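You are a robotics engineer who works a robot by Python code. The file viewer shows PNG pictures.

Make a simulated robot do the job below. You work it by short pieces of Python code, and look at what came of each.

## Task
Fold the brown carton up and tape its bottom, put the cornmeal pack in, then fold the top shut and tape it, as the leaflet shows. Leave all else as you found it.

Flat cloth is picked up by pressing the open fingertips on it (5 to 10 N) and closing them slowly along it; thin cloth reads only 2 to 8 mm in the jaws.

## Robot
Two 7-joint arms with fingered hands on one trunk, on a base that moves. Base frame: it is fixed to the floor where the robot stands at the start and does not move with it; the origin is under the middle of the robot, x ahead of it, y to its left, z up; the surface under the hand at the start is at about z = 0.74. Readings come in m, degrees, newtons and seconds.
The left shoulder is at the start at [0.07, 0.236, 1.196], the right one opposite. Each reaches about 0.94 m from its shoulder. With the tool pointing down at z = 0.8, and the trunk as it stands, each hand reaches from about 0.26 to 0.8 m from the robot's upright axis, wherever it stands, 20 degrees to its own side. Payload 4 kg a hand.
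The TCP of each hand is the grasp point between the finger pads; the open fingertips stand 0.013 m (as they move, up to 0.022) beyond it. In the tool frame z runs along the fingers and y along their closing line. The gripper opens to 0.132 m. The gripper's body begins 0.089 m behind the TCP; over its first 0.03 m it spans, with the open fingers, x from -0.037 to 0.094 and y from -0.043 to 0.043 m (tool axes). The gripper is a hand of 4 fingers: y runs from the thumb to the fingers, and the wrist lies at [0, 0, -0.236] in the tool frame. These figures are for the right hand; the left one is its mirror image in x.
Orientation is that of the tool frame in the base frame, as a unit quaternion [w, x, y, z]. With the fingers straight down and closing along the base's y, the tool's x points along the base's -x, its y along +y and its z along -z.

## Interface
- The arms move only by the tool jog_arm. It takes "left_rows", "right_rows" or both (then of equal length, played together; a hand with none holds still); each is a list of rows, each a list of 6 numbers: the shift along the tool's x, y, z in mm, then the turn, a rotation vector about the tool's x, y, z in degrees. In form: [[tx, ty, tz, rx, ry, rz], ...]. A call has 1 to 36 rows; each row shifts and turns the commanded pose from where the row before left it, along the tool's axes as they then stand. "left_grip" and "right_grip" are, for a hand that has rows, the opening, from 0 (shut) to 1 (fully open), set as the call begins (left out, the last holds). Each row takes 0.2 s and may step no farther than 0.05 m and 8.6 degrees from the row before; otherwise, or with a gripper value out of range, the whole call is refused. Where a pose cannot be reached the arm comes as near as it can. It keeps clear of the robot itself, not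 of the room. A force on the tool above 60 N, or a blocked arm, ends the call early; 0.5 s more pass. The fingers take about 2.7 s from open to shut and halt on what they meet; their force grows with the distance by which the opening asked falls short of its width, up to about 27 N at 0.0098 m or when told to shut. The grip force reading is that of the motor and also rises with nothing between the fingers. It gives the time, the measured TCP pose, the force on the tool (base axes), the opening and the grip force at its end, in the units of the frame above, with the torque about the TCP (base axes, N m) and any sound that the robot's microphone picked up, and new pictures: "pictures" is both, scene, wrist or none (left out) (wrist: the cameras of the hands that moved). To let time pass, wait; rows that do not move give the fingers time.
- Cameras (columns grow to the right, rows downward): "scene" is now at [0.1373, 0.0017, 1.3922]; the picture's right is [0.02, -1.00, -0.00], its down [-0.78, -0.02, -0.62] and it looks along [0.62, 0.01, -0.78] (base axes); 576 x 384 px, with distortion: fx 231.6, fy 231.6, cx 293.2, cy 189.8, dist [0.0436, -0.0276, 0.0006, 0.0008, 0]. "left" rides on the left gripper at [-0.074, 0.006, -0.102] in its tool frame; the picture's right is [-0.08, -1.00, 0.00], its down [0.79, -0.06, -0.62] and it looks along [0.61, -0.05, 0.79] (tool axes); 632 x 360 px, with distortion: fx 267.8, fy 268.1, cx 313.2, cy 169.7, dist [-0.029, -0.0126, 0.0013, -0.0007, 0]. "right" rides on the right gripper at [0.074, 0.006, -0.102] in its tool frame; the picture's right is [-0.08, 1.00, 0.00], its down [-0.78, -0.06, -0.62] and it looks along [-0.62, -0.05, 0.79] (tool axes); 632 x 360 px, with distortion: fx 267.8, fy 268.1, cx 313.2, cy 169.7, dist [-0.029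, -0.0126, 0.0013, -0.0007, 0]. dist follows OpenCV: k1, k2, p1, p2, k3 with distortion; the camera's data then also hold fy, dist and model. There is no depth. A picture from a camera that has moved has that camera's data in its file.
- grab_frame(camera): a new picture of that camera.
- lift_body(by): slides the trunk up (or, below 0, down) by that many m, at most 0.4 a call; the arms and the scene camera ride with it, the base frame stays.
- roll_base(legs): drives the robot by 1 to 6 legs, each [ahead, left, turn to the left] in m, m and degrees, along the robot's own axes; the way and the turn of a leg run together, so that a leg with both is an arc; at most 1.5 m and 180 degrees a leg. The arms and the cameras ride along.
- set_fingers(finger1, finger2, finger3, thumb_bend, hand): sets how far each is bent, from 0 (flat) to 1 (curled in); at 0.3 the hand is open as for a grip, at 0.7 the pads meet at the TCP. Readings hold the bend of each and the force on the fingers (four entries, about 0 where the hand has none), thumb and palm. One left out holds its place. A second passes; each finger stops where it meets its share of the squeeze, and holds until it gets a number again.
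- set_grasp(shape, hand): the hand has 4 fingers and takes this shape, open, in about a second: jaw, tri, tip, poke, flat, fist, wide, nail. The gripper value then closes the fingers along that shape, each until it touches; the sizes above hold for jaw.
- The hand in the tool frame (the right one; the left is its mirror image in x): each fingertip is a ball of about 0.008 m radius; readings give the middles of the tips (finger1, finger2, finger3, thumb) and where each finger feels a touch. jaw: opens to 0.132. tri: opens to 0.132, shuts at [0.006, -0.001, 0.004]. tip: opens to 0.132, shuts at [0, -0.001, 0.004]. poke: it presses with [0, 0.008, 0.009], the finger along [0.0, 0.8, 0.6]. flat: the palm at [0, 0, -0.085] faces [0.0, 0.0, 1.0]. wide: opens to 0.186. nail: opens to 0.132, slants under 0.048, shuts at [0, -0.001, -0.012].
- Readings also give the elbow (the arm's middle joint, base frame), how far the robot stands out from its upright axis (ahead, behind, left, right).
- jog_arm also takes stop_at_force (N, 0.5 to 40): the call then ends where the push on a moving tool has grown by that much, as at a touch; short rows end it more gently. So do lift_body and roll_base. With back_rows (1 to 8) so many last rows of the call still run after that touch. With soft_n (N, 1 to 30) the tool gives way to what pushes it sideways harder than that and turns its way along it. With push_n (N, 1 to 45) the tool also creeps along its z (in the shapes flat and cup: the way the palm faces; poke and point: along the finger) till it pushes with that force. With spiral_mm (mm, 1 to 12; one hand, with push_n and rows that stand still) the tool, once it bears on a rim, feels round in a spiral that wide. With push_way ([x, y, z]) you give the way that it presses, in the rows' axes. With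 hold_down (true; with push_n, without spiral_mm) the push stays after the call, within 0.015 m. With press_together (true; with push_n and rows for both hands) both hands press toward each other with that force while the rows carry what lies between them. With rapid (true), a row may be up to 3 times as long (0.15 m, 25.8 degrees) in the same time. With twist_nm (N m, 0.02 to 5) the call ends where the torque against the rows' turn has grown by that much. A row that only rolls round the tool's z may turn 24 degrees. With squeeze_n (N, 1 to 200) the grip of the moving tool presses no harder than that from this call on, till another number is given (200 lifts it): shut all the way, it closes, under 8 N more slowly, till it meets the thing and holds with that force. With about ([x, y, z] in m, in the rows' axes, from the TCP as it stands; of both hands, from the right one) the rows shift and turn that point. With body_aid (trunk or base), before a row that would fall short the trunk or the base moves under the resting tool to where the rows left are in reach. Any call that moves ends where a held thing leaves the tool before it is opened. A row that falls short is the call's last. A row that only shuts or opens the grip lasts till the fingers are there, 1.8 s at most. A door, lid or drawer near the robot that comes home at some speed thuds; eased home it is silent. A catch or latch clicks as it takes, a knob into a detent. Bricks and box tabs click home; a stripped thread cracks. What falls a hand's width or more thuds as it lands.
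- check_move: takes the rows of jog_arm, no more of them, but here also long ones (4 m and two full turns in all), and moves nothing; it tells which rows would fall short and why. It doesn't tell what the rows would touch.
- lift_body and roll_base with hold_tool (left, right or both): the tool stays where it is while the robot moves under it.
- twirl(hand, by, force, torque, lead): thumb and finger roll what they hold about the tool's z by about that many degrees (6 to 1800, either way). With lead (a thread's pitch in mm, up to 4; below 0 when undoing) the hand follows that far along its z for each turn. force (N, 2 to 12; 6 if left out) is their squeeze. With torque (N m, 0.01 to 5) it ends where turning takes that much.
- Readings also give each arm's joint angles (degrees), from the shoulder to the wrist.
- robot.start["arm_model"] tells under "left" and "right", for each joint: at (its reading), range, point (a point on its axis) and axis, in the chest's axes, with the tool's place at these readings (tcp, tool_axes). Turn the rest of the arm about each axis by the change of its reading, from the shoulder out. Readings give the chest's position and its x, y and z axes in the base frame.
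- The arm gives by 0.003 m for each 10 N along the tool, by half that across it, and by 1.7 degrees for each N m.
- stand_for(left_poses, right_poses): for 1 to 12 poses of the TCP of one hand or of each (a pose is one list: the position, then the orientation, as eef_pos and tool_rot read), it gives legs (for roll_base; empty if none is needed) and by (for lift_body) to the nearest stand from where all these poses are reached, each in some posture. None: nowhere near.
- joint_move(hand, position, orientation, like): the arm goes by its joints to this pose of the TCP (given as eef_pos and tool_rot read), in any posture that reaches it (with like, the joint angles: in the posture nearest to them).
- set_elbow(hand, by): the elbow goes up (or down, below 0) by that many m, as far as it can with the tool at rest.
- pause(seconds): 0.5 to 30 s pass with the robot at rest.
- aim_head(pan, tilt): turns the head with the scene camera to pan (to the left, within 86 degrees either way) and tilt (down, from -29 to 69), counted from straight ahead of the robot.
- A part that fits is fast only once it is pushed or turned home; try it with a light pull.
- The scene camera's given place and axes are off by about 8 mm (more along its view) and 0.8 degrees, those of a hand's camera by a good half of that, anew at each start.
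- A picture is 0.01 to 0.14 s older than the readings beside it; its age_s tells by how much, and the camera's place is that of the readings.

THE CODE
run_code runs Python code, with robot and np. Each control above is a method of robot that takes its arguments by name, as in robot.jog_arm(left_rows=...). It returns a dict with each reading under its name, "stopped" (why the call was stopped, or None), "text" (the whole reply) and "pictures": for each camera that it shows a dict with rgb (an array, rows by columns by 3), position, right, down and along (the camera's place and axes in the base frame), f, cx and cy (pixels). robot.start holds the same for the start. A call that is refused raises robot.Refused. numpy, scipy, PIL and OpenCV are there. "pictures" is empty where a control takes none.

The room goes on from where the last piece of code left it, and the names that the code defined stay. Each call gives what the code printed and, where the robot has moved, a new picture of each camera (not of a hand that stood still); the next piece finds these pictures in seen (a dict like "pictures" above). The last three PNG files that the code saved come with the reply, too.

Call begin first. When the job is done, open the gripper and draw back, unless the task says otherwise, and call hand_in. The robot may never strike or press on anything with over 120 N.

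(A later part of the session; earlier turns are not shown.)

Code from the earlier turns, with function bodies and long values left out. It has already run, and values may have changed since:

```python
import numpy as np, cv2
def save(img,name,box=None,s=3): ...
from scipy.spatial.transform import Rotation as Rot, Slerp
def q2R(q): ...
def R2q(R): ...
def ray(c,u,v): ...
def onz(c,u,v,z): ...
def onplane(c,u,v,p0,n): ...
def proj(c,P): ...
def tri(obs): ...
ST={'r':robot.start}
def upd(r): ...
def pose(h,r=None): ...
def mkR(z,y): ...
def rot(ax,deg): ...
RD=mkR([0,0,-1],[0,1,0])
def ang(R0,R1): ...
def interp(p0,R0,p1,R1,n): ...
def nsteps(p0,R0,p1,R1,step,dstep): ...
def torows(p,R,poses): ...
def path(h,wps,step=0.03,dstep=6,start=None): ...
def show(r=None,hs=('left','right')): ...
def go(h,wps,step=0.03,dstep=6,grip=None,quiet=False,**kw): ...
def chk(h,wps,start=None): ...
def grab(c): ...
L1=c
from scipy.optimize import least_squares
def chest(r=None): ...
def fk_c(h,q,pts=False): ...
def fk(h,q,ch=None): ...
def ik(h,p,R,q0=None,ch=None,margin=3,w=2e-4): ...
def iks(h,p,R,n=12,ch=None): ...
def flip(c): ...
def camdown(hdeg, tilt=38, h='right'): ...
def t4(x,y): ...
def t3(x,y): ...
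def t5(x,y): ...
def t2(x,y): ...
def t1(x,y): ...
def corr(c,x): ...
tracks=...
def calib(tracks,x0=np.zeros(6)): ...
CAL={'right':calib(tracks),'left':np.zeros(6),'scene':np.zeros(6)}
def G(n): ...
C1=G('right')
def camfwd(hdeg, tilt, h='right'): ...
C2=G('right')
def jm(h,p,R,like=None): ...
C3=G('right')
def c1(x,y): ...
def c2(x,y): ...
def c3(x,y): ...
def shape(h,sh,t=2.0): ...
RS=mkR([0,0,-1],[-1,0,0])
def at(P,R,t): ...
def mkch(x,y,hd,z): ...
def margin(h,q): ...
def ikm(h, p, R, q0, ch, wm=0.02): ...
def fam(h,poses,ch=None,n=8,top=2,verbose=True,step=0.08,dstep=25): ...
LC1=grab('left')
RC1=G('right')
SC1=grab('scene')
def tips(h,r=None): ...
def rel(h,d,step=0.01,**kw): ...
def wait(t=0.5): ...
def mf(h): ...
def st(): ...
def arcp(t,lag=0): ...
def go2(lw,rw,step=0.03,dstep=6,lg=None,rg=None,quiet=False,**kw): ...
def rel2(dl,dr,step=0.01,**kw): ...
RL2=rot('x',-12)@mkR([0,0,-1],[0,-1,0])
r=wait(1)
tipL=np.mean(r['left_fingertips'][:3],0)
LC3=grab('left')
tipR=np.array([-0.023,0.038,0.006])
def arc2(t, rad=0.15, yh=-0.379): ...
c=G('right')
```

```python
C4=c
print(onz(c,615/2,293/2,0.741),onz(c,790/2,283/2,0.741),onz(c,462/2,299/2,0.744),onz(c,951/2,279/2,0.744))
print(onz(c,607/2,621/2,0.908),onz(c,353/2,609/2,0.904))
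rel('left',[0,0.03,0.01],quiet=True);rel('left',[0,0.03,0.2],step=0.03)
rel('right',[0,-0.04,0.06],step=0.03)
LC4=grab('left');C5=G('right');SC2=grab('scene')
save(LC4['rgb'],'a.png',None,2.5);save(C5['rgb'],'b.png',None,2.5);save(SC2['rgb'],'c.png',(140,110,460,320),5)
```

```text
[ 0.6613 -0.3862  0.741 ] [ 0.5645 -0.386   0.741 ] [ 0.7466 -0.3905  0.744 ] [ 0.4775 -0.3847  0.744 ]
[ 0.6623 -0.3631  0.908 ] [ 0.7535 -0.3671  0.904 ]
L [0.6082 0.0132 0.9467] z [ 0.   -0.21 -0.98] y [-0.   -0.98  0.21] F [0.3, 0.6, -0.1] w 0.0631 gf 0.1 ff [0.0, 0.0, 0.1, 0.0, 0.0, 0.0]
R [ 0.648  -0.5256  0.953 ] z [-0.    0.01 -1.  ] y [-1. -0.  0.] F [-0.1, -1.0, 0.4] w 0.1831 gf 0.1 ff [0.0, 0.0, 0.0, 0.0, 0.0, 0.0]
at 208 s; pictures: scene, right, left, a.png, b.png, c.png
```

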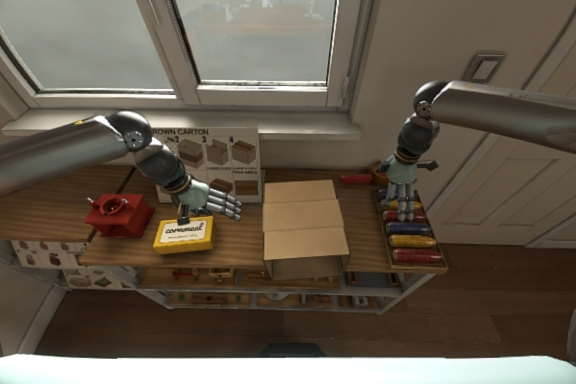

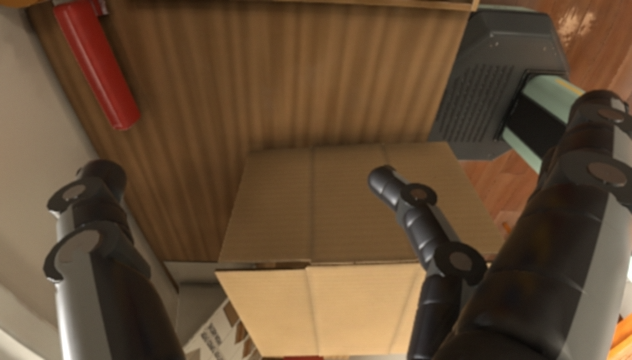

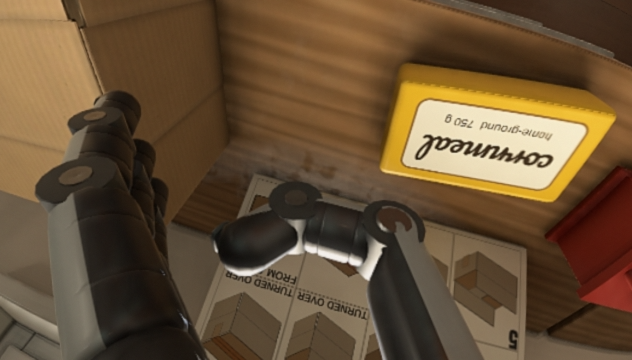

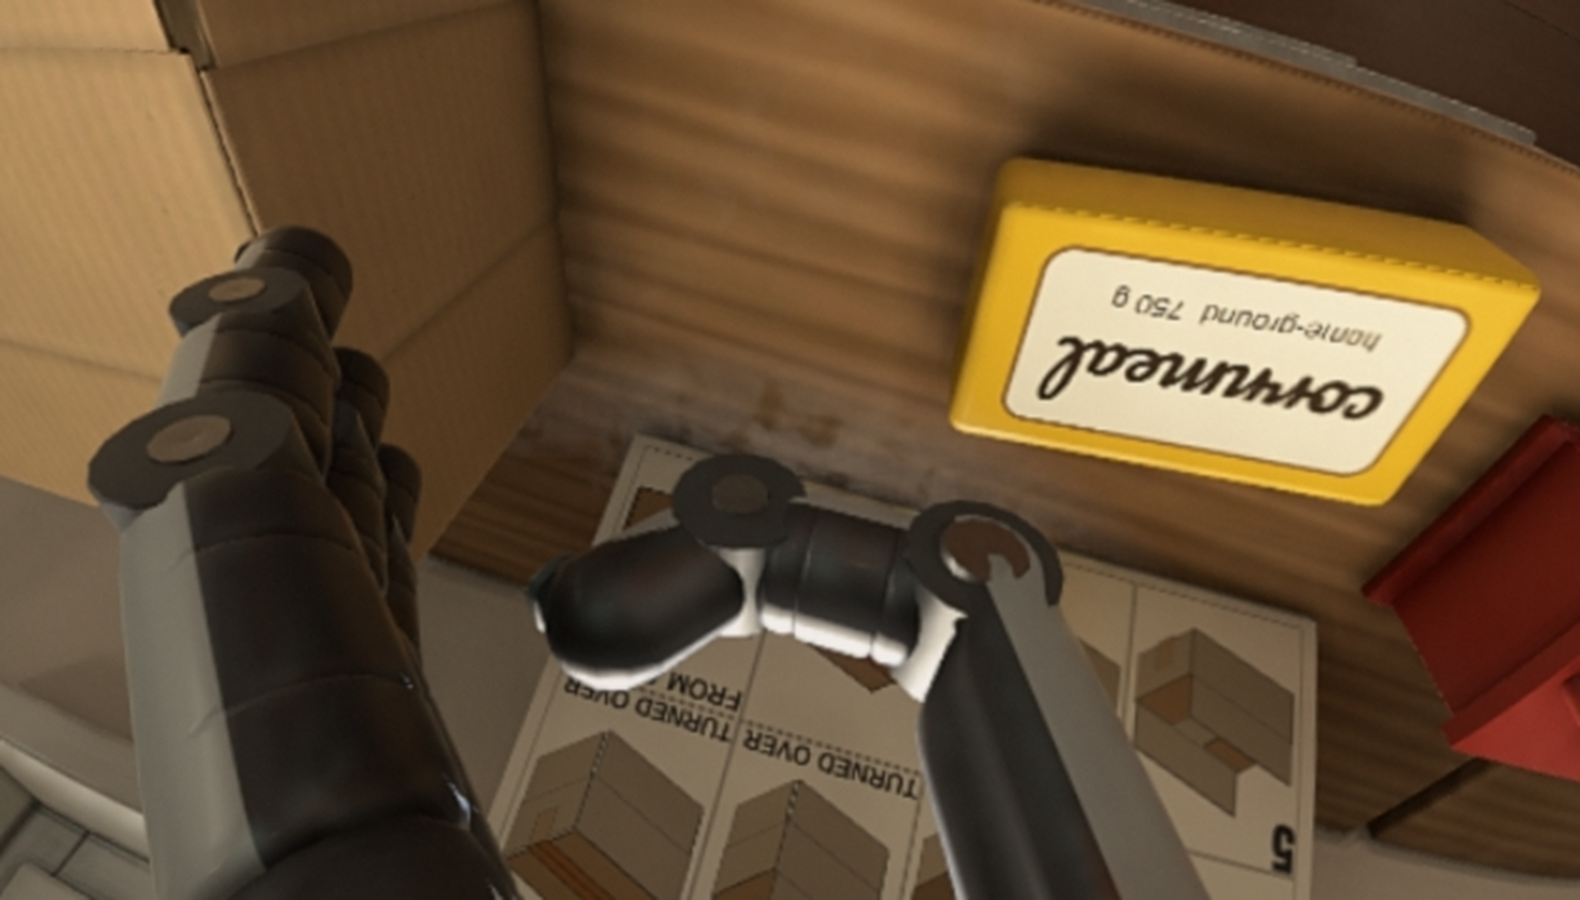

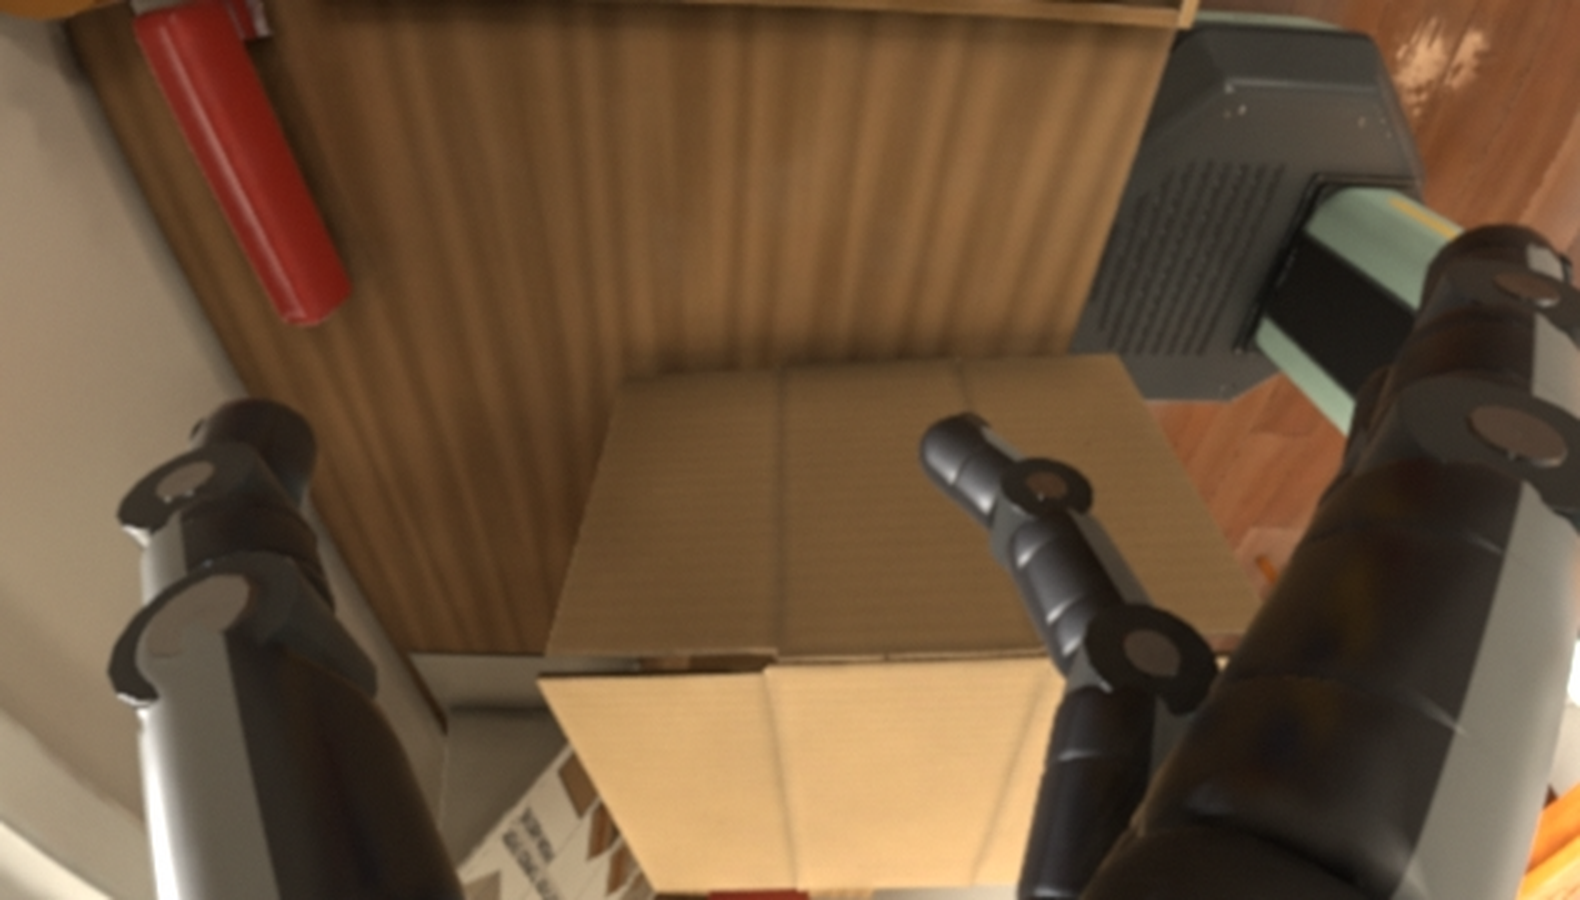

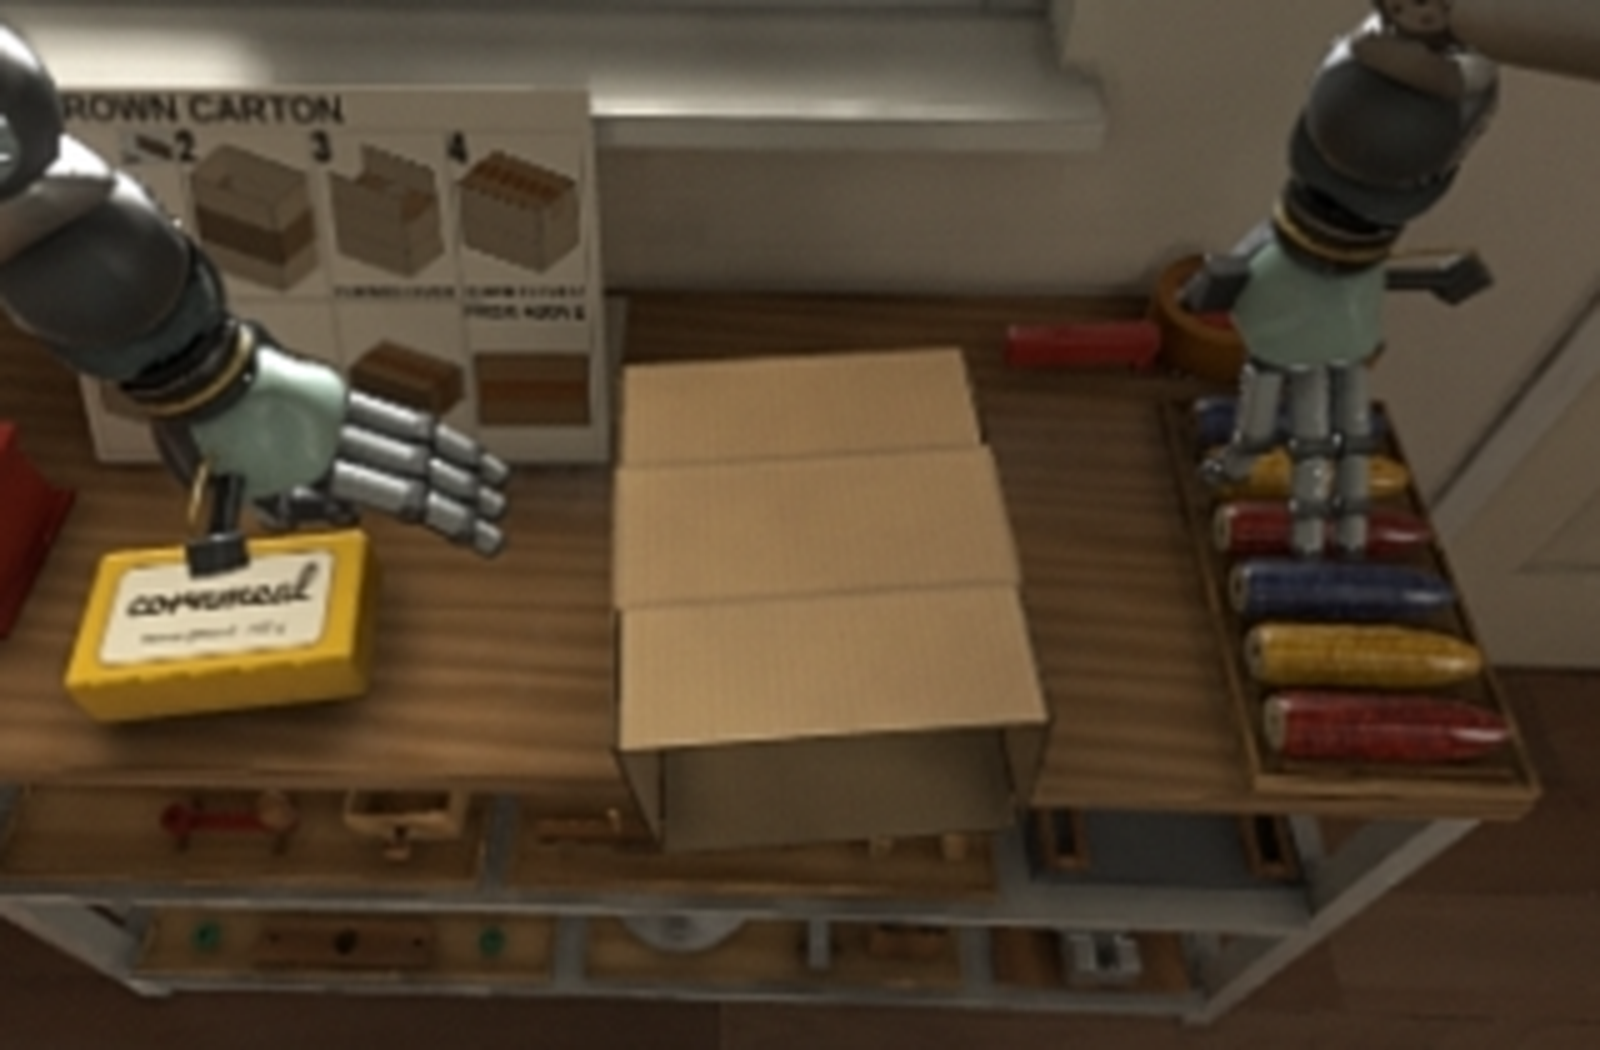

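```python
save(SC1['rgb'],'a.png',(140,110,460,320),5);save(LC3['rgb'],'b.png',None,2.5)
```

```text
at 208 s; pictures: a.png, b.png
```

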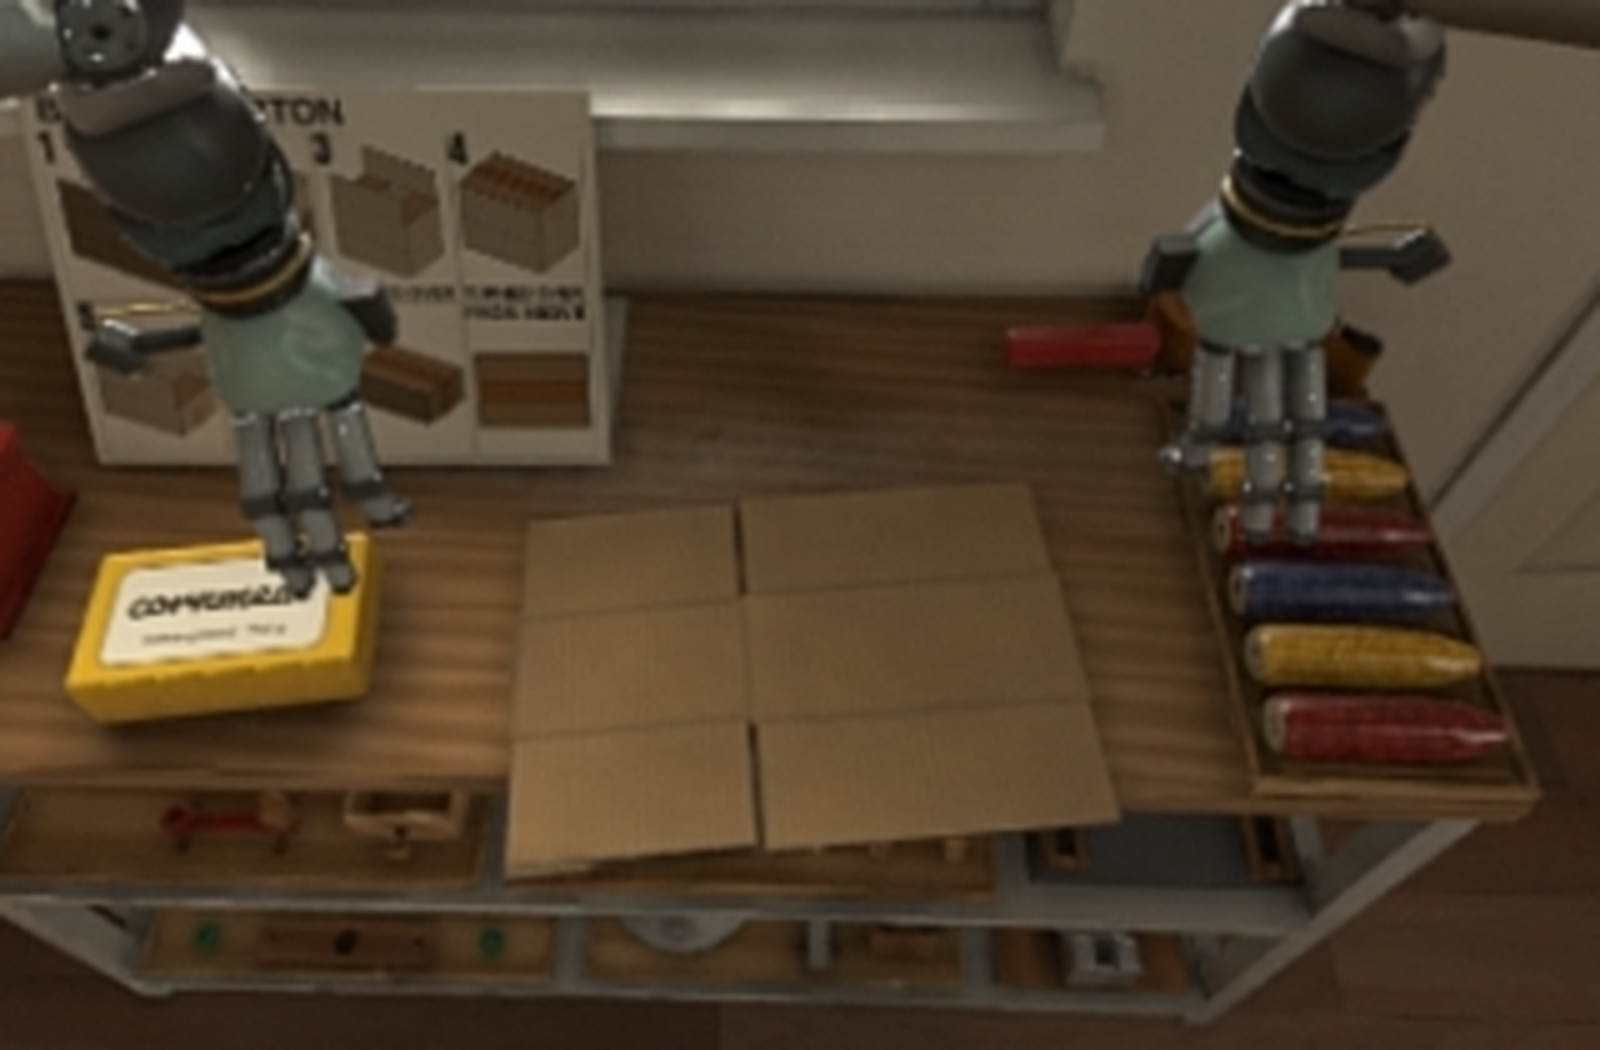

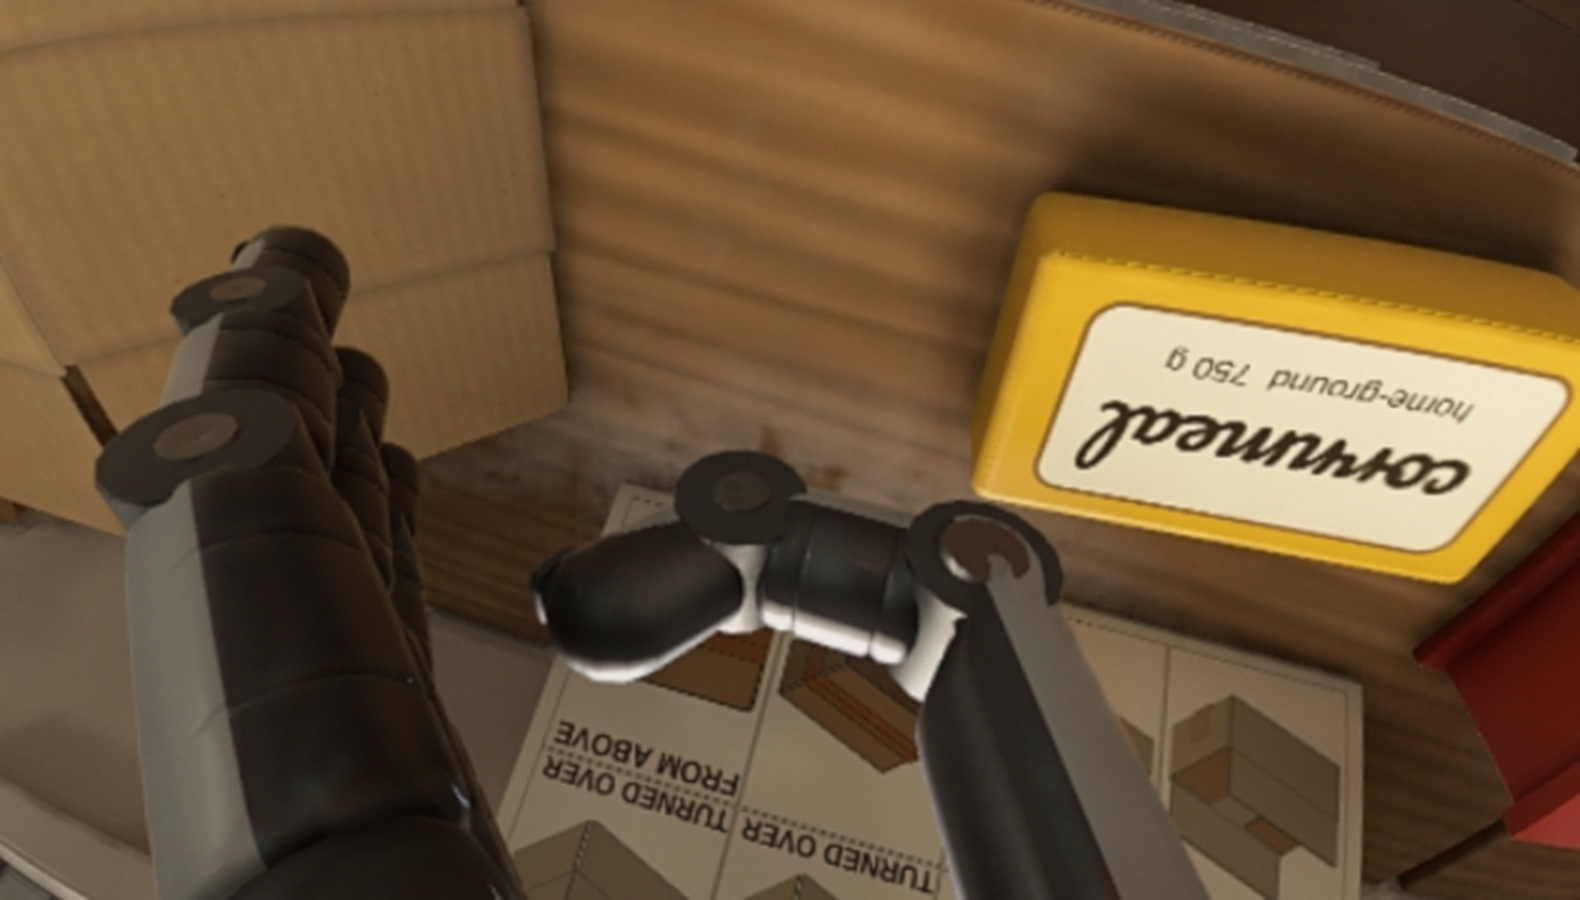

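```python
def uncorr(c,x):
    B2=np.stack([c['right'],c['down'],c['along']],1);B=B2@Rot.from_rotvec(x[3:]).as_matrix().T;d=dict(c)
    d['position']=np.array(c['position'])-B@x[:3];d['right'],d['down'],d['along']=B[:,0],B[:,1],B[:,2];return d
xr=CAL['right'].copy()
raw={k:uncorr(v,xr) for k,v in dict(C1=C1,C2=C2,C3=C3,C4=C4,C5=C5,RC1=RC1).items()}
def R_(n,u,v): return ('right',raw[n],u,v)
def a1(x,y): return R_('C1',100+x/4,30+y/4)
def a2(x,y): return R_('C2',x/2.8,y/2.8)
def a3(x,y): return R_('C3',631-(50+x/2.8),359-(160+y/2.8))
def a5(x,y): return R_('C5',x/2.5,y/2.5)
def l_(c,x,y): return ('left',c,x/2.5,y/2.5)
def s_(c,x,y): return ('scene',c,140+x/5,110+y/5)
def lf(x,y): return ('right',L1,631-x/2.5,359-y/2.5)
TR=[[('right',)+o for o in t] for t in tracks]
TR[3].append(s_(SC1,1159,403))
TR[5]+=[a1(1195,82),s_(SC1,1029,484),l_(LC1,861,634)]
TR+=[[a1(1305,877),a2(1326,460),a3(1452,90),s_(SC1,1121,821),l_(LC1,553,615)],
[a1(188,997),a2(521,561),s_(SC1,506,868),l_(LC1,436,157)],
[a1(92,283),a2(459,60),s_(SC1,526,523),l_(LC1,982,203)],
[a1(545,436),a2(786,153),s_(SC1,743,598),l_(LC1,786,439)],
[a1(587,716),a2(815,352),a3(632,115),s_(SC1,751,723),l_(LC1,630,427)],
[a1(620,958),a2(836,523),a3(606,148),s_(SC1,760,847),l_(LC1,499,418)],
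[a1(243,108),s_(SC1,610,464),l_(LC1,1043,320),l_(LC4,637,434),l_(LC3,624,483),lf(1242,741)],
[s_(SC1,100,464),l_(LC4,1317,621),l_(LC3,1362,684),lf(316,755)],
[s_(SC1,589,91),lf(1174,127),('right',raw['C3'],631-614/2.5,359-207/2.5)],
[s_(SC2,960,349),a5(537,678)],[s_(SC2,990,446),a5(765,667)],
[s_(SC2,615,468),]*0+[s_(SC2,617,609),l_(LC4,190,52)],
]
def ba(TR):
    names=['right','left','scene']
    def f(x):
        X=dict(zip(names,x.reshape(3,6)));res=[]
        for t in TR:
            ob=[(corr(c,X[n]),u,v) for n,c,u,v in t];p,_=tri(ob)
            for c,u,v in ob: res+=list(proj(c,p)[0]-[u,v])
        sg=np.array([[.004]*3+[.008]*3]*2+[[.008]*3+[.014]*3]).ravel()
        return np.r_[res,x/sg*0.7]
    s=least_squares(f,np.r_[xr,np.zeros(12)],x_scale=0.005,loss='soft_l1')
    print('rms',np.sqrt(np.mean(s.fun[:-18]**2)),np.abs(s.fun[:-18]).max());print(s.x.reshape(3,6));return dict(zip(names,s.x.reshape(3,6)))
CAL=ba(TR)
def T(t): return tri([(corr(c,CAL[n]),u,v) for n,c,u,v in t])
for t in TR: print(T(t))
def Z(o,z): n,c,u,v=o;return onz(corr(c,CAL[n]),u,v,z)
print('bottom right',Z(a5(780,366),0.741),Z(a5(958,358),0.741),'bottom left',Z(l_(LC4,558,218),0.741),Z(l_(LC4,575,362),0.743))
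```

```text
rms 0.5170533792212326 2.106946548000039
[[ 0.0052  0.0021  0.0068 -0.005  -0.0128 -0.0047]
 [-0.0037 -0.0045  0.001  -0.0051 -0.0045 -0.0066]
 [ 0.0056  0.0026 -0.0173  0.0114  0.0017 -0.0004]]
(array([ 0.8317, -0.7508,  0.7972]), [0.0002, 0.0004, 0.0007, 0.0006])
(array([ 0.8954, -0.6488,  0.7998]), [0.0004, 0.0001, 0.0006, 0.0002, 0.0007])
(array([ 0.933 , -0.7822,  0.7393]), [0.0005, 0.0005, 0.0013, 0.0007, 0.0005])
(array([ 0.8222, -0.5825,  0.7545]), [0.0017, 0.0003, 0.0011, 0.002, 0.0018, 0.0027])
(array([ 0.8577, -0.7402,  0.7965]), [0.0002, 0.0002, 0.0002])
(array([ 0.7451, -0.4524,  0.7544]), [0.0004, 0.0004, 0.0011, 0.0015, 0.001, 0.0014])
(array([ 0.8018, -0.7676,  0.7568]), [0.0003, 0.0001, 0.0007, 0.0011])
(array([ 0.4721, -0.451 ,  0.755 ]), [0.0009, 0.0012, 0.0001, 0.001, 0.0004])
(array([ 0.475 , -0.0486,  0.7489]), [0.0012, 0.0008, 0.0015, 0.0015])
(array([ 0.7416, -0.048 ,  0.7469]), [0.0004, 0.0011, 0.0011, 0.0])
(array([ 0.6575, -0.2146,  0.754 ]), [0.0005, 0.0002, 0.0004, 0.0005])
(array([ 0.5579, -0.2145,  0.7542]), [0.0008, 0.0008, 0.0006, 0.0009, 0.0012])
(array([ 0.4735, -0.2143,  0.7548]), [0.0009, 0.0003, 0.0006, 0.0007, 0.0007])
(array([ 0.7975, -0.1131,  0.7459]), [0.0017, 0.0008, 0.0013, 0.0014, 0.0022, 0.0003])
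(array([0.8234, 0.2966, 0.7558]), [0.0011, 0.0006, 0.0011, 0.0004])
(array([ 0.9454, -0.1253,  1.0057]), [0.0014, 0.0011, 0.0008])
(array([ 0.7487, -0.3755,  0.9174]), [0.0002, 0.0002])
(array([ 0.6631, -0.3792,  0.9178]), [0.0001, 0.0001])
(array([ 0.5641, -0.1364,  0.9138]), [0.0001, 0.0001])
bottom right [ 0.659  -0.3901  0.741 ] [ 0.5611 -0.3886  0.741 ] bottom left [ 0.6691 -0.1502  0.741 ] [ 0.7561 -0.1501  0.743 ]
at 208 s; pictures: none, as the robot has not moved
```

```python
RR2=rot('x',12)@RD
tipS=np.array([0,0.0845,0.0])
def side(h,c,pitch,half,lean=12):
    s=1 if h=='left' else -1
    R=rot('y',-pitch)@rot('x',-s*lean)@mkR([0,0,-1],[0,-s,0])
    return at([c[0],c[1]+s*half,c[2]],R,tipS)
for lean in (12,30):
  for p0 in (80,65):
    for z in (1.316,1.22):
        ch=mkch(0.095,-0.25,-4,z);print('lean',lean,p0,z)
        for h in ('left','right'):
            fam(h,[side(h,[0.61,-0.268,0.828],p0,0.13,lean),side(h,[0.62,-0.268,0.92],p0-20,0.13,lean),side(h,[0.63,-0.268,0.92],p0-70,0.13,lean),side(h,[0.63,-0.268,0.876],p0-90,0.13,lean)],ch,n=8,top=1)
```

```text
lean 12 80 1.316
   none
   m19 [ -5.  38. -45.  95.  30.   2. -55.] [  89.   30. -119.   75.  -60.   21.   45.] elb [ 0.13 -0.68  1.03] [ 0.45 -0.66  1.29]
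lean 12 80 1.22
   none
   m13 [  7.  53. -62. 112.  41. -14. -50.] [ 102.   32. -123.   85.  -62.   28.   50.] elb [ 0.17 -0.75  0.99] [ 0.44 -0.67  1.27]
lean 12 65 1.316
   m19 [ -1.  50. -57. 107.  36. -23. -44.] [  89.   27. -127.   66.  -65.   40.   45.] elb [0.21 0.23 1.07] [0.51 0.09 1.29]
   m14 [ -3.  43. -44. 104.  18. -18. -48.] [  88.   14. -133.   51.  -66.   49.   37.] elb [ 0.14 -0.71  1.05] [ 0.48 -0.57  1.28]
lean 12 65 1.22
   m10 [ -5.  57. -47. 124.  32. -34. -46.] [ 102.   30. -130.   76.  -67.   45.   50.] elb [0.2  0.26 1.01] [0.5  0.11 1.27]
   m12 [  5.  56. -51. 120.  20. -31. -40.] [ 101.   17. -135.   65.  -68.   53.   42.] elb [ 0.17 -0.77  1.01] [ 0.48 -0.6   1.27]
lean 30 80 1.316
   m29 [  31.   52. -103.   86.   55.    1.  -24.] [  72.   48. -100.   80.  -55.   22.   39.] elb [0.32 0.22 1.11] [0.44 0.2  1.23]
   m27 [ 18.  48. -73.  84.  31.  14. -34.] [  76.   37. -105.   69.  -57.   28.   33.] elb [ 0.22 -0.73  1.08] [ 0.42 -0.69  1.24]
lean 30 80 1.22
   m18 [-12.  52. -32. 109.  15.   3. -46.] [  84.   54. -102.   91.  -60.   25.   46.] elb [0.18 0.24 0.99] [0.43 0.23 1.19]
   m25 [  54.   58. -117.  101.   48.   -3.  -22.] [  92.   42. -115.   82.  -54.   34.   44.] elb [ 0.29 -0.78  1.09] [ 0.41 -0.72  1.22]
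lean 30 65 1.316
   m28 [  42.   57. -110.   95.   41.   -8.  -14.] [  80.   37. -118.   66.  -56.   44.   44.] elb [0.33 0.25 1.15] [0.48 0.15 1.25]
   m23 [  9.  49. -51.  92.   4.   4. -35.] [  81.   23. -124.   51.  -60.   53.   35.] elb [ 0.19 -0.74  1.08] [ 0.46 -0.62  1.25]
lean 30 65 1.22
   m20 [-11.  55. -26. 114.   0. -10. -34.] [  93.   43. -119.   79.  -59.   46.   50.] elb [0.19 0.26 1.01] [0.47 0.18 1.22]
   m23 [  6.  56. -40. 109.  -3.  -6. -30.] [  93.   30. -124.   67.  -61.   53.   43.] elb [ 0.17 -0.77  1.01] [ 0.45 -0.66  1.22]
at 208 s; pictures: none, as the robot has not moved
```

```python
robot.set_fingers(finger1=0.2,finger2=0.2,finger3=0.2,thumb_bend=1.0,hand='right')
rel2([0,0,0.04],[0,0,0.04],step=0.03,quiet=True)
r=upd(robot.roll_base(legs=[[0.0,-0.07,0]]));print(r['robot x, y, heading'])
def both(c,pitch,half,lean=30): return side('left',c,pitch,half,lean),side('right',c,pitch,half,lean)
def gob(L,**kw): return go2([a for a,b in L],[b for a,b in L],**kw)
def chk2(L):
    r=robot.check_move(left_rows=torows(*pose('left'),[a for a,b in L]),right_rows=torows(*pose('right'),[b for a,b in L]));print('\n'.join(l for l in r['text'].split('\n') if 'fingertips' not in l))
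yc=-0.262
L=[both([0.61,yc,1.0],10,0.17),both([0.61,yc,0.95],72,0.16),both([0.611,yc,0.845],72,0.15)]
p,R=L[-1][0];print('left cam low',p+R@[-0.094,0,-0.10],p+R@[0,0,-0.236])
p,R=L[-1][1];print('right cam low',p+R@[0.094,0,-0.10],p+R@[0,0,-0.236])
chk2(L+[both([0.62,yc,0.93],55,0.13),both([0.65,yc,0.93],0,0.13),both([0.65,yc,0.876],-18,0.13)])
gob(L);r=wait();print(r['left_joint angles'],r['right_joint angles']);print(tips('left'),tips('right'))
```

```text
[0.0886, -0.251, -4.4]
left cam low [0.5398 0.0112 0.7693] [0.4568 0.0792 0.8951]
right cam low [ 0.5398 -0.5352  0.7693] [ 0.4568 -0.6032  0.8951]
every row is in reach
L [ 0.6541 -0.0354  0.8315] z [ 0.82 -0.5  -0.26] y [-0.48 -0.86  0.16] F [-0.2, 0.1, -0.4] w 0.0631 gf 0.2 ff [0.0, 0.0, 0.0, 0.0, 0.0, 0.0]
R [ 0.6539 -0.4825  0.8327] z [ 0.82  0.5  -0.27] y [-0.48  0.87  0.15] F [0.2, 0.1, 0.4] w 0.0637 gf 0.1 ff [0.1, 0.1, 0.0, 0.0, 0.1, 0.1]
[42.2, 59.5, -112.0, 93.5, 49.6, -3.2, -16.1] [43.2, 53.6, -104.7, 89.6, 37.6, 1.4, -17.5]
[[ 0.607  -0.1085  0.8226]
 [ 0.6132 -0.1077  0.8453]
 [ 0.6204 -0.1083  0.866 ]
 [ 0.6052 -0.0337  0.8472]] [[ 0.607  -0.4098  0.8239]
 [ 0.6135 -0.4092  0.8463]
 [ 0.6204 -0.4099  0.867 ]
 [ 0.6052 -0.4831  0.8486]]
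at 220 s; pictures: scene, right, left
```

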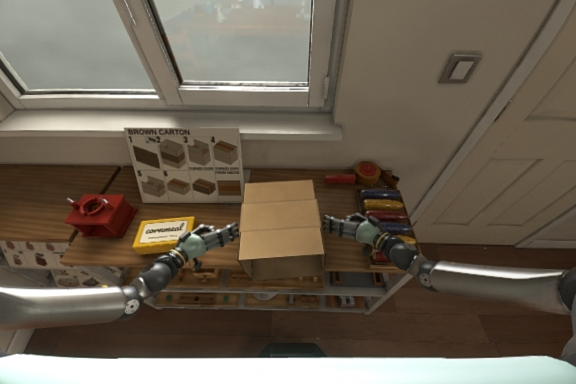

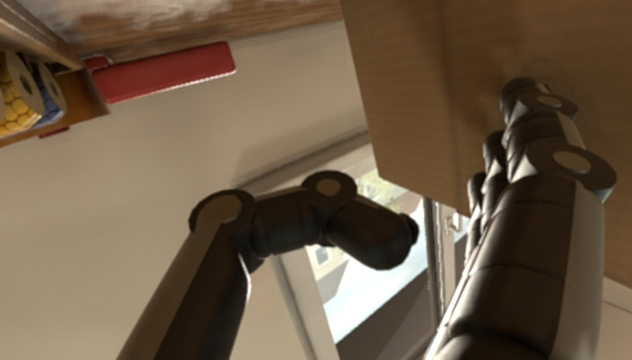

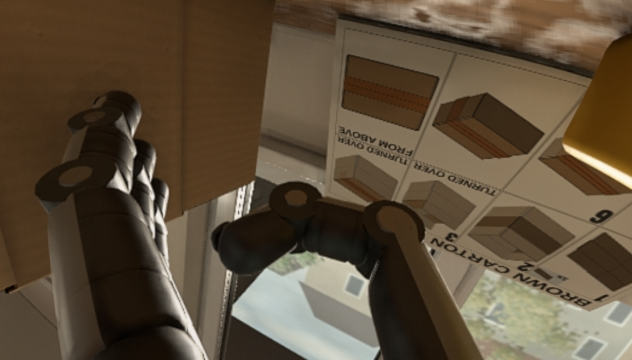

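```python
rel2([-0.002,-0.018,0],[-0.002,0.012,0],step=0.005,quiet=True)
rel2([0,-0.016,0],[0,0.016,0],step=0.001,stop_at_force=4);st();show()
```

```text
STOPPED: stopped in row 5 (right hand): the force on the tool changed by as much as was asked; the commanded pose now lies on the row's line, as far along as the tool got
L [ 0.6518 -0.0559  0.8324] z [ 0.82 -0.51 -0.26] y [-0.48 -0.86  0.16] F [-0.1, 2.8, -0.5] w 0.0639 gf 1.7 ff [0.5, 0.7, 1.4, 0.1, 0.1, 0.1]
R [ 0.6508 -0.4702  0.833 ] z [ 0.82  0.5  -0.27] y [-0.48  0.86  0.15] F [-0.8, -2.9, 0.0] w 0.0643 gf 1.2 ff [1.4, 1.4, 0.0, 0.0, 0.0, 0.0]
L [ 0.6196 -0.1287  0.867 ] [0.15, 2.36, -0.36] | R [ 0.616  -0.3957  0.8677] [0.04, -2.46, 0.16] 
L [ 0.6516 -0.0564  0.8328] z [ 0.82 -0.5  -0.26] y [-0.48 -0.86  0.15] F [-1.1, 2.7, 0.1] w 0.0635 gf 1.0 ff [2.3, 0.1, 0.1, 0.0, 0.0, 0.0]
R [ 0.6496 -0.4683  0.8332] z [ 0.82  0.5  -0.27] y [-0.48  0.86  0.16] F [0.3, -2.2, 1.3] w 0.0634 gf 0.8 ff [0.0, 0.0, 1.8, 0.0, 0.0, 0.0]
at 223 s; pictures: scene, right, left
```

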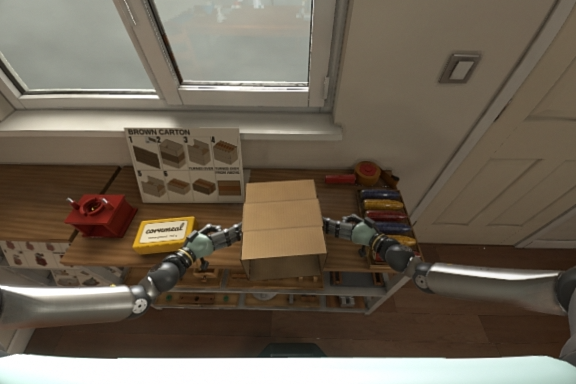

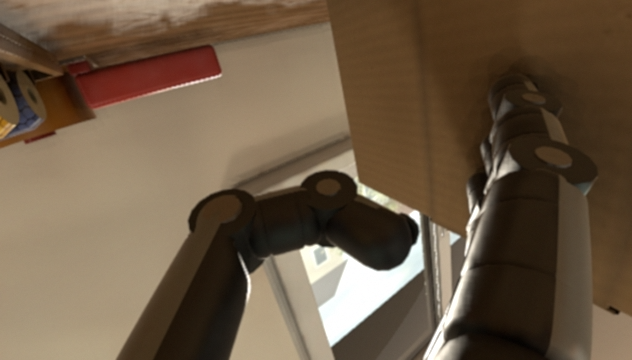

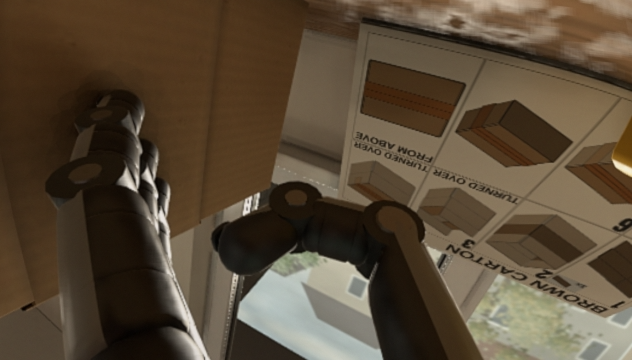

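```python
def ff():
    r=ST['r']
    for h in('left','right'): print('  ',h,r[h+'_finger forces'],r[h+'_bend'],np.array(r[h+'_fingertips'])[:3,1:].round(4).tolist(),mf(h))
ff()
for k in range(3):
    rel2([0,-0.0015,0],[0,0.0015,0],quiet=True);wait();ff()
```

```text
left [2.3, 0.1, 0.1, 0.0, 0.0, 0.0] [0.21, 0.21, 0.21, 1.0] [[0.0845, 0.0008], [0.0845, 0.0002], [0.083, 0.001]] [0.15, 2.36, -0.36]
   right [0.0, 0.0, 1.8, 0.0, 0.0, 0.0] [0.21, 0.21, 0.21, 1.0] [[0.0826, 0.0022], [0.0841, -0.0001], [0.0842, -0.0004]] [0.04, -2.46, 0.16]
   left [1.2, 0.7, 2.2, 0.0, 0.0, 0.1] [0.2, 0.2, 0.2, 1.0] [[0.0839, 0.0007], [0.0845, 0.0009], [0.0835, 0.001]] [0.14, 4.77, 0.0]
   right [0.0, 1.3, 2.8, 0.1, 0.0, 0.1] [0.2, 0.19, 0.19, 1.0] [[0.0843, -0.001], [0.0857, -0.0006], [0.0863, -0.0017]] [0.4, -4.85, 0.56]
   left [3.0, 0.1, 0.1, 0.0, 0.0, 0.1] [0.21, 0.23, 0.21, 1.0] [[0.0827, 0.0022], [0.0811, 0.0036], [0.0824, 0.002]] [-0.12, 4.38, 0.14]
   right [1.0, 1.8, 0.0, 0.0, 0.1, 0.1] [0.18, 0.18, 0.2, 1.0] [[0.0871, -0.0018], [0.0863, -0.0023], [0.085, -0.0005]] [-0.09, -3.85, 0.07]
   left [0.4, 5.3, 1.4, 0.0, 0.0, 0.0] [0.22, 0.22, 0.22, 1.0] [[0.0817, 0.0012], [0.0813, 0.0018], [0.0825, 0.0017]] [0.14, 6.24, 0.95]
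   right [3.6, 0.0, 3.6, 0.0, 0.0, 0.0] [0.15, 0.18, 0.15, 1.0] [[0.0899, -0.0027], [0.0858, 0.0008], [0.0897, -0.0028]] [-0.39, -6.53, 0.51]
at 227 s; pictures: scene, right
```

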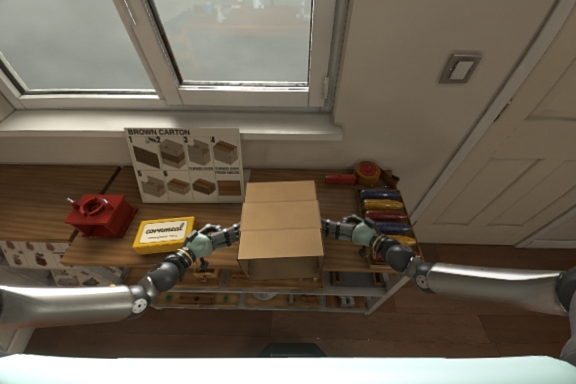

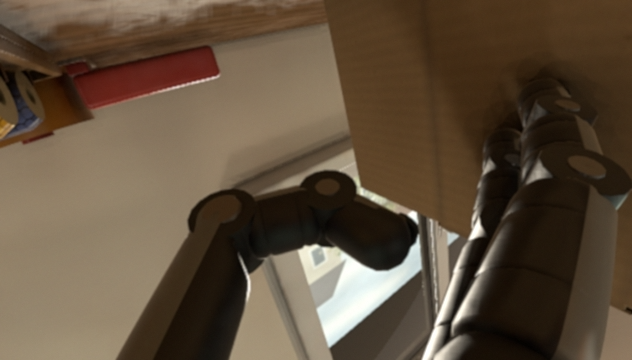

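```python
for k in range(2): wait(0.7);ff()
rel2([0,0,0.03],[0,0,0.03],step=0.006);wait();ff()
```

```text
left [2.1, 0.1, 3.6, 0.0, 0.1, 0.1] [0.22, 0.22, 0.21, 1.0] [[0.084, 0.0019], [0.0834, 0.0007], [0.0831, 0.0009]] [0.43, 8.44, 0.18]
   right [2.4, 0.0, 3.3, 0.0, 0.0, 0.0] [0.15, 0.19, 0.16, 1.0] [[0.0899, -0.0027], [0.0847, -0.0003], [0.089, -0.0031]] [-0.15, -8.45, 0.02]
   left [1.0, 1.8, 2.4, 0.0, 0.0, 0.1] [0.22, 0.22, 0.22, 1.0] [[0.084, 0.0019], [0.0834, 0.0007], [0.0833, 0.0021]] [-0.14, 4.98, 0.46]
   right [2.3, 0.0, 3.0, 0.0, 0.0, 0.0] [0.18, 0.2, 0.18, 1.0] [[0.0863, -0.0009], [0.0847, -0.0003], [0.0882, -0.0011]] [-0.18, -5.53, -0.21]
L [ 0.6494 -0.0555  0.8605] z [ 0.82 -0.51 -0.26] y [-0.48 -0.86  0.16] F [-0.3, 7.8, -0.5] w 0.0638 gf 3.8 ff [0.8, 3.7, 2.9, 0.0, 0.0, 0.0]
R [ 0.6486 -0.4681  0.8624] z [ 0.82  0.5  -0.27] y [-0.48  0.86  0.16] F [-0.6, -7.5, -0.4] w 0.064 gf 4.1 ff [2.5, 0.2, 4.7, 0.0, 0.1, 0.0]
   left [0.9, 3.6, 2.6, 0.0, 0.0, 0.1] [0.19, 0.2, 0.2, 1.0] [[0.0856, -0.0014], [0.0848, -0.0006], [0.0846, -0.0002]] [0.22, 7.32, -0.79]
   right [2.5, 0.1, 4.5, 0.0, 0.0, 0.0] [0.2, 0.2, 0.19, 1.0] [[0.0849, 0.0005], [0.0847, -0.0003], [0.0849, -0.0005]] [0.01, -7.71, -0.67]
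at 231 s; pictures: scene, right, left
```

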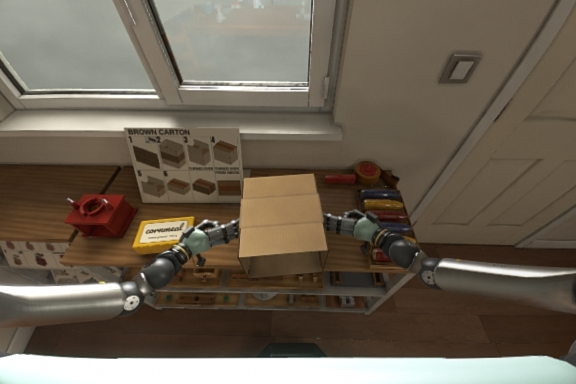

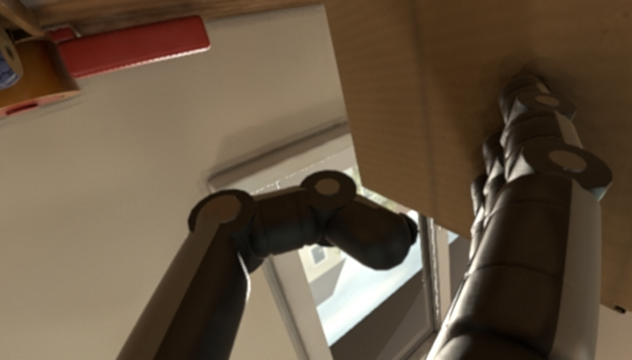

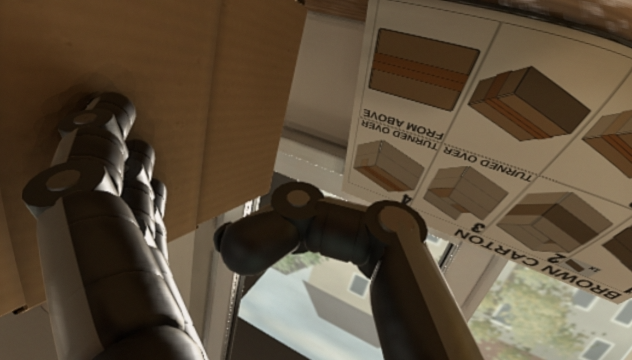

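```python
def rigid(steps,**kw):
    # steps: list of (axis point, Rtotal) applied to both hands about the mid fingertips
    c0=(tips('left')[:3].mean(0)+tips('right')[:3].mean(0))/2
    P=[pose('left'),pose('right')];L=[]
    for c,Q in steps:
        c=np.array([c0[i] if c[i] is None else c[i] for i in range(3)])
        L.append(tuple((c+Q@(p-c0),Q@R) for p,R in P))
    return gob(L,**kw)
rigid([([0.615,None,0.935],np.eye(3))]+[([0.615+0.03*a/90,None,0.935],rot('y',a)) for a in range(5,91,5)],step=0.012,dstep=5);wait();ff()
print(tips('left'),tips('right'))
```

```text
STOPPED: stopped in row 10 (right hand): the held thing left the tool; the commanded pose is now the measured one
L [ 0.6589 -0.0568  0.9153] z [ 0.77 -0.51 -0.38] y [-0.46 -0.86  0.23] F [0.3, 3.0, -0.6] w 0.0649 gf 1.7 ff [0.0, 1.1, 1.8, 0.0, 0.0, 0.0]
R [ 0.6563 -0.4681  0.9169] z [ 0.77  0.5  -0.38] y [-0.45  0.86  0.23] F [-0.2, -2.7, -0.7] w 0.0618 gf 1.5 ff [0.0, 1.6, 1.4, 0.0, 0.0, 0.0]
   left [1.4, 0.9, 0.6, 0.1, 0.0, 0.1] [0.22, 0.22, 0.23, 1.0] [[0.0823, 0.0007], [0.0817, 0.0013], [0.0816, 0.0015]] [-0.37, 2.73, -0.68]
   right [0.0, 2.3, 0.7, 0.0, 0.0, 0.0] [0.24, 0.18, 0.18, 1.0] [[0.0805, 0.0023], [0.0859, -0.0015], [0.0861, 0.0006]] [0.23, -2.36, -0.44]
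[[ 0.6118 -0.1282  0.9129]
 [ 0.6226 -0.128   0.9327]
 [ 0.6333 -0.128   0.9538]
 [ 0.6147 -0.0547  0.9364]] [[ 0.6127 -0.3965  0.9133]
 [ 0.6175 -0.3939  0.9364]
 [ 0.6299 -0.3927  0.9572]
 [ 0.6134 -0.4702  0.9394]]
at 233 s; pictures: scene, right, left
```

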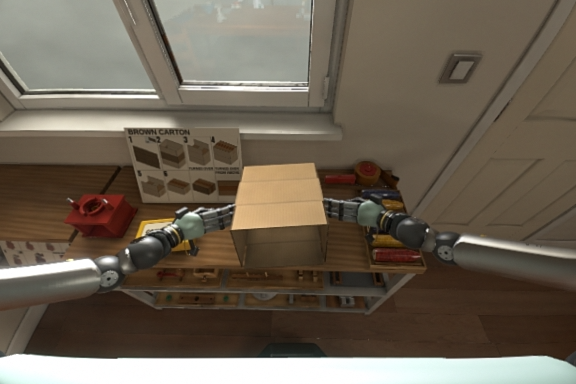

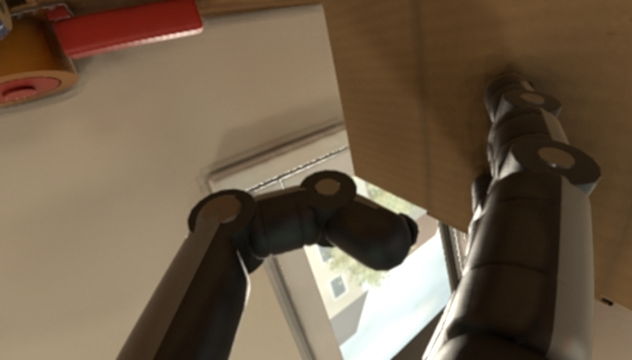

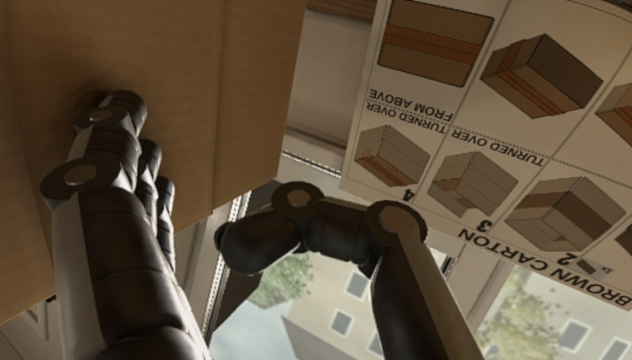

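```python
rel2([0,-0.003,0],[0,0.003,0],quiet=True);wait();ff()
def pitch_now():
    z=pose('left')[1][:,2]+pose('right')[1][:,2];return np.degrees(np.arctan2(z[0],-z[2]))
print(pitch_now())
def swing(target,xend,z,maxtry=4):
    for k in range(maxtry):
        d=pitch_now()-target;c0=(tips('left')[:3].mean(0)+tips('right')[:3].mean(0))/2
        n=max(1,int(np.ceil(abs(d)/5)))
        r=rigid([([c0[0]+(xend-c0[0])*i/n,None,z],rot('y',d*i/n)) for i in range(1,n+1)],step=0.015,dstep=5.5,quiet=True)
        if not r['stopped']: break
        print(r['stopped'],pitch_now(),r['left_ft_force'],r['right_ft_force'])
        if 'held thing' not in r['stopped'] or r['left_ft_force'][1]<0.8: break
        rel2([0,-0.002,0],[0,0.002,0],quiet=True)
    wait();ff();print(pitch_now())
swing(25,0.632,0.935)
```

```text
left [0.4, 4.1, 1.1, 0.0, 0.1, 0.1] [0.22, 0.21, 0.22, 1.0] [[0.0826, 0.0024], [0.0832, 0.0024], [0.082, 0.0028]] [-0.07, 5.39, -0.73]
   right [0.1, 2.5, 3.3, 0.0, 0.0, 0.1] [0.24, 0.23, 0.23, 1.0] [[0.0805, 0.0023], [0.082, 0.0016], [0.081, 0.0029]] [0.31, -5.45, -0.67]
63.697951945813784
   left [2.0, 2.9, 2.4, 0.0, 0.0, 0.0] [0.22, 0.22, 0.21, 1.0] [[0.0829, 0.0017], [0.082, 0.002], [0.0822, 0.0032]] [-0.39, 5.51, -0.44]
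   right [1.0, 4.0, 2.3, 0.0, 0.1, 0.1] [0.24, 0.24, 0.24, 1.0] [[0.0803, 0.0033], [0.0803, 0.0035], [0.0801, 0.0029]] [0.15, -5.54, -0.47]
24.702156850244904
at 237 s; pictures: scene, right, left
```

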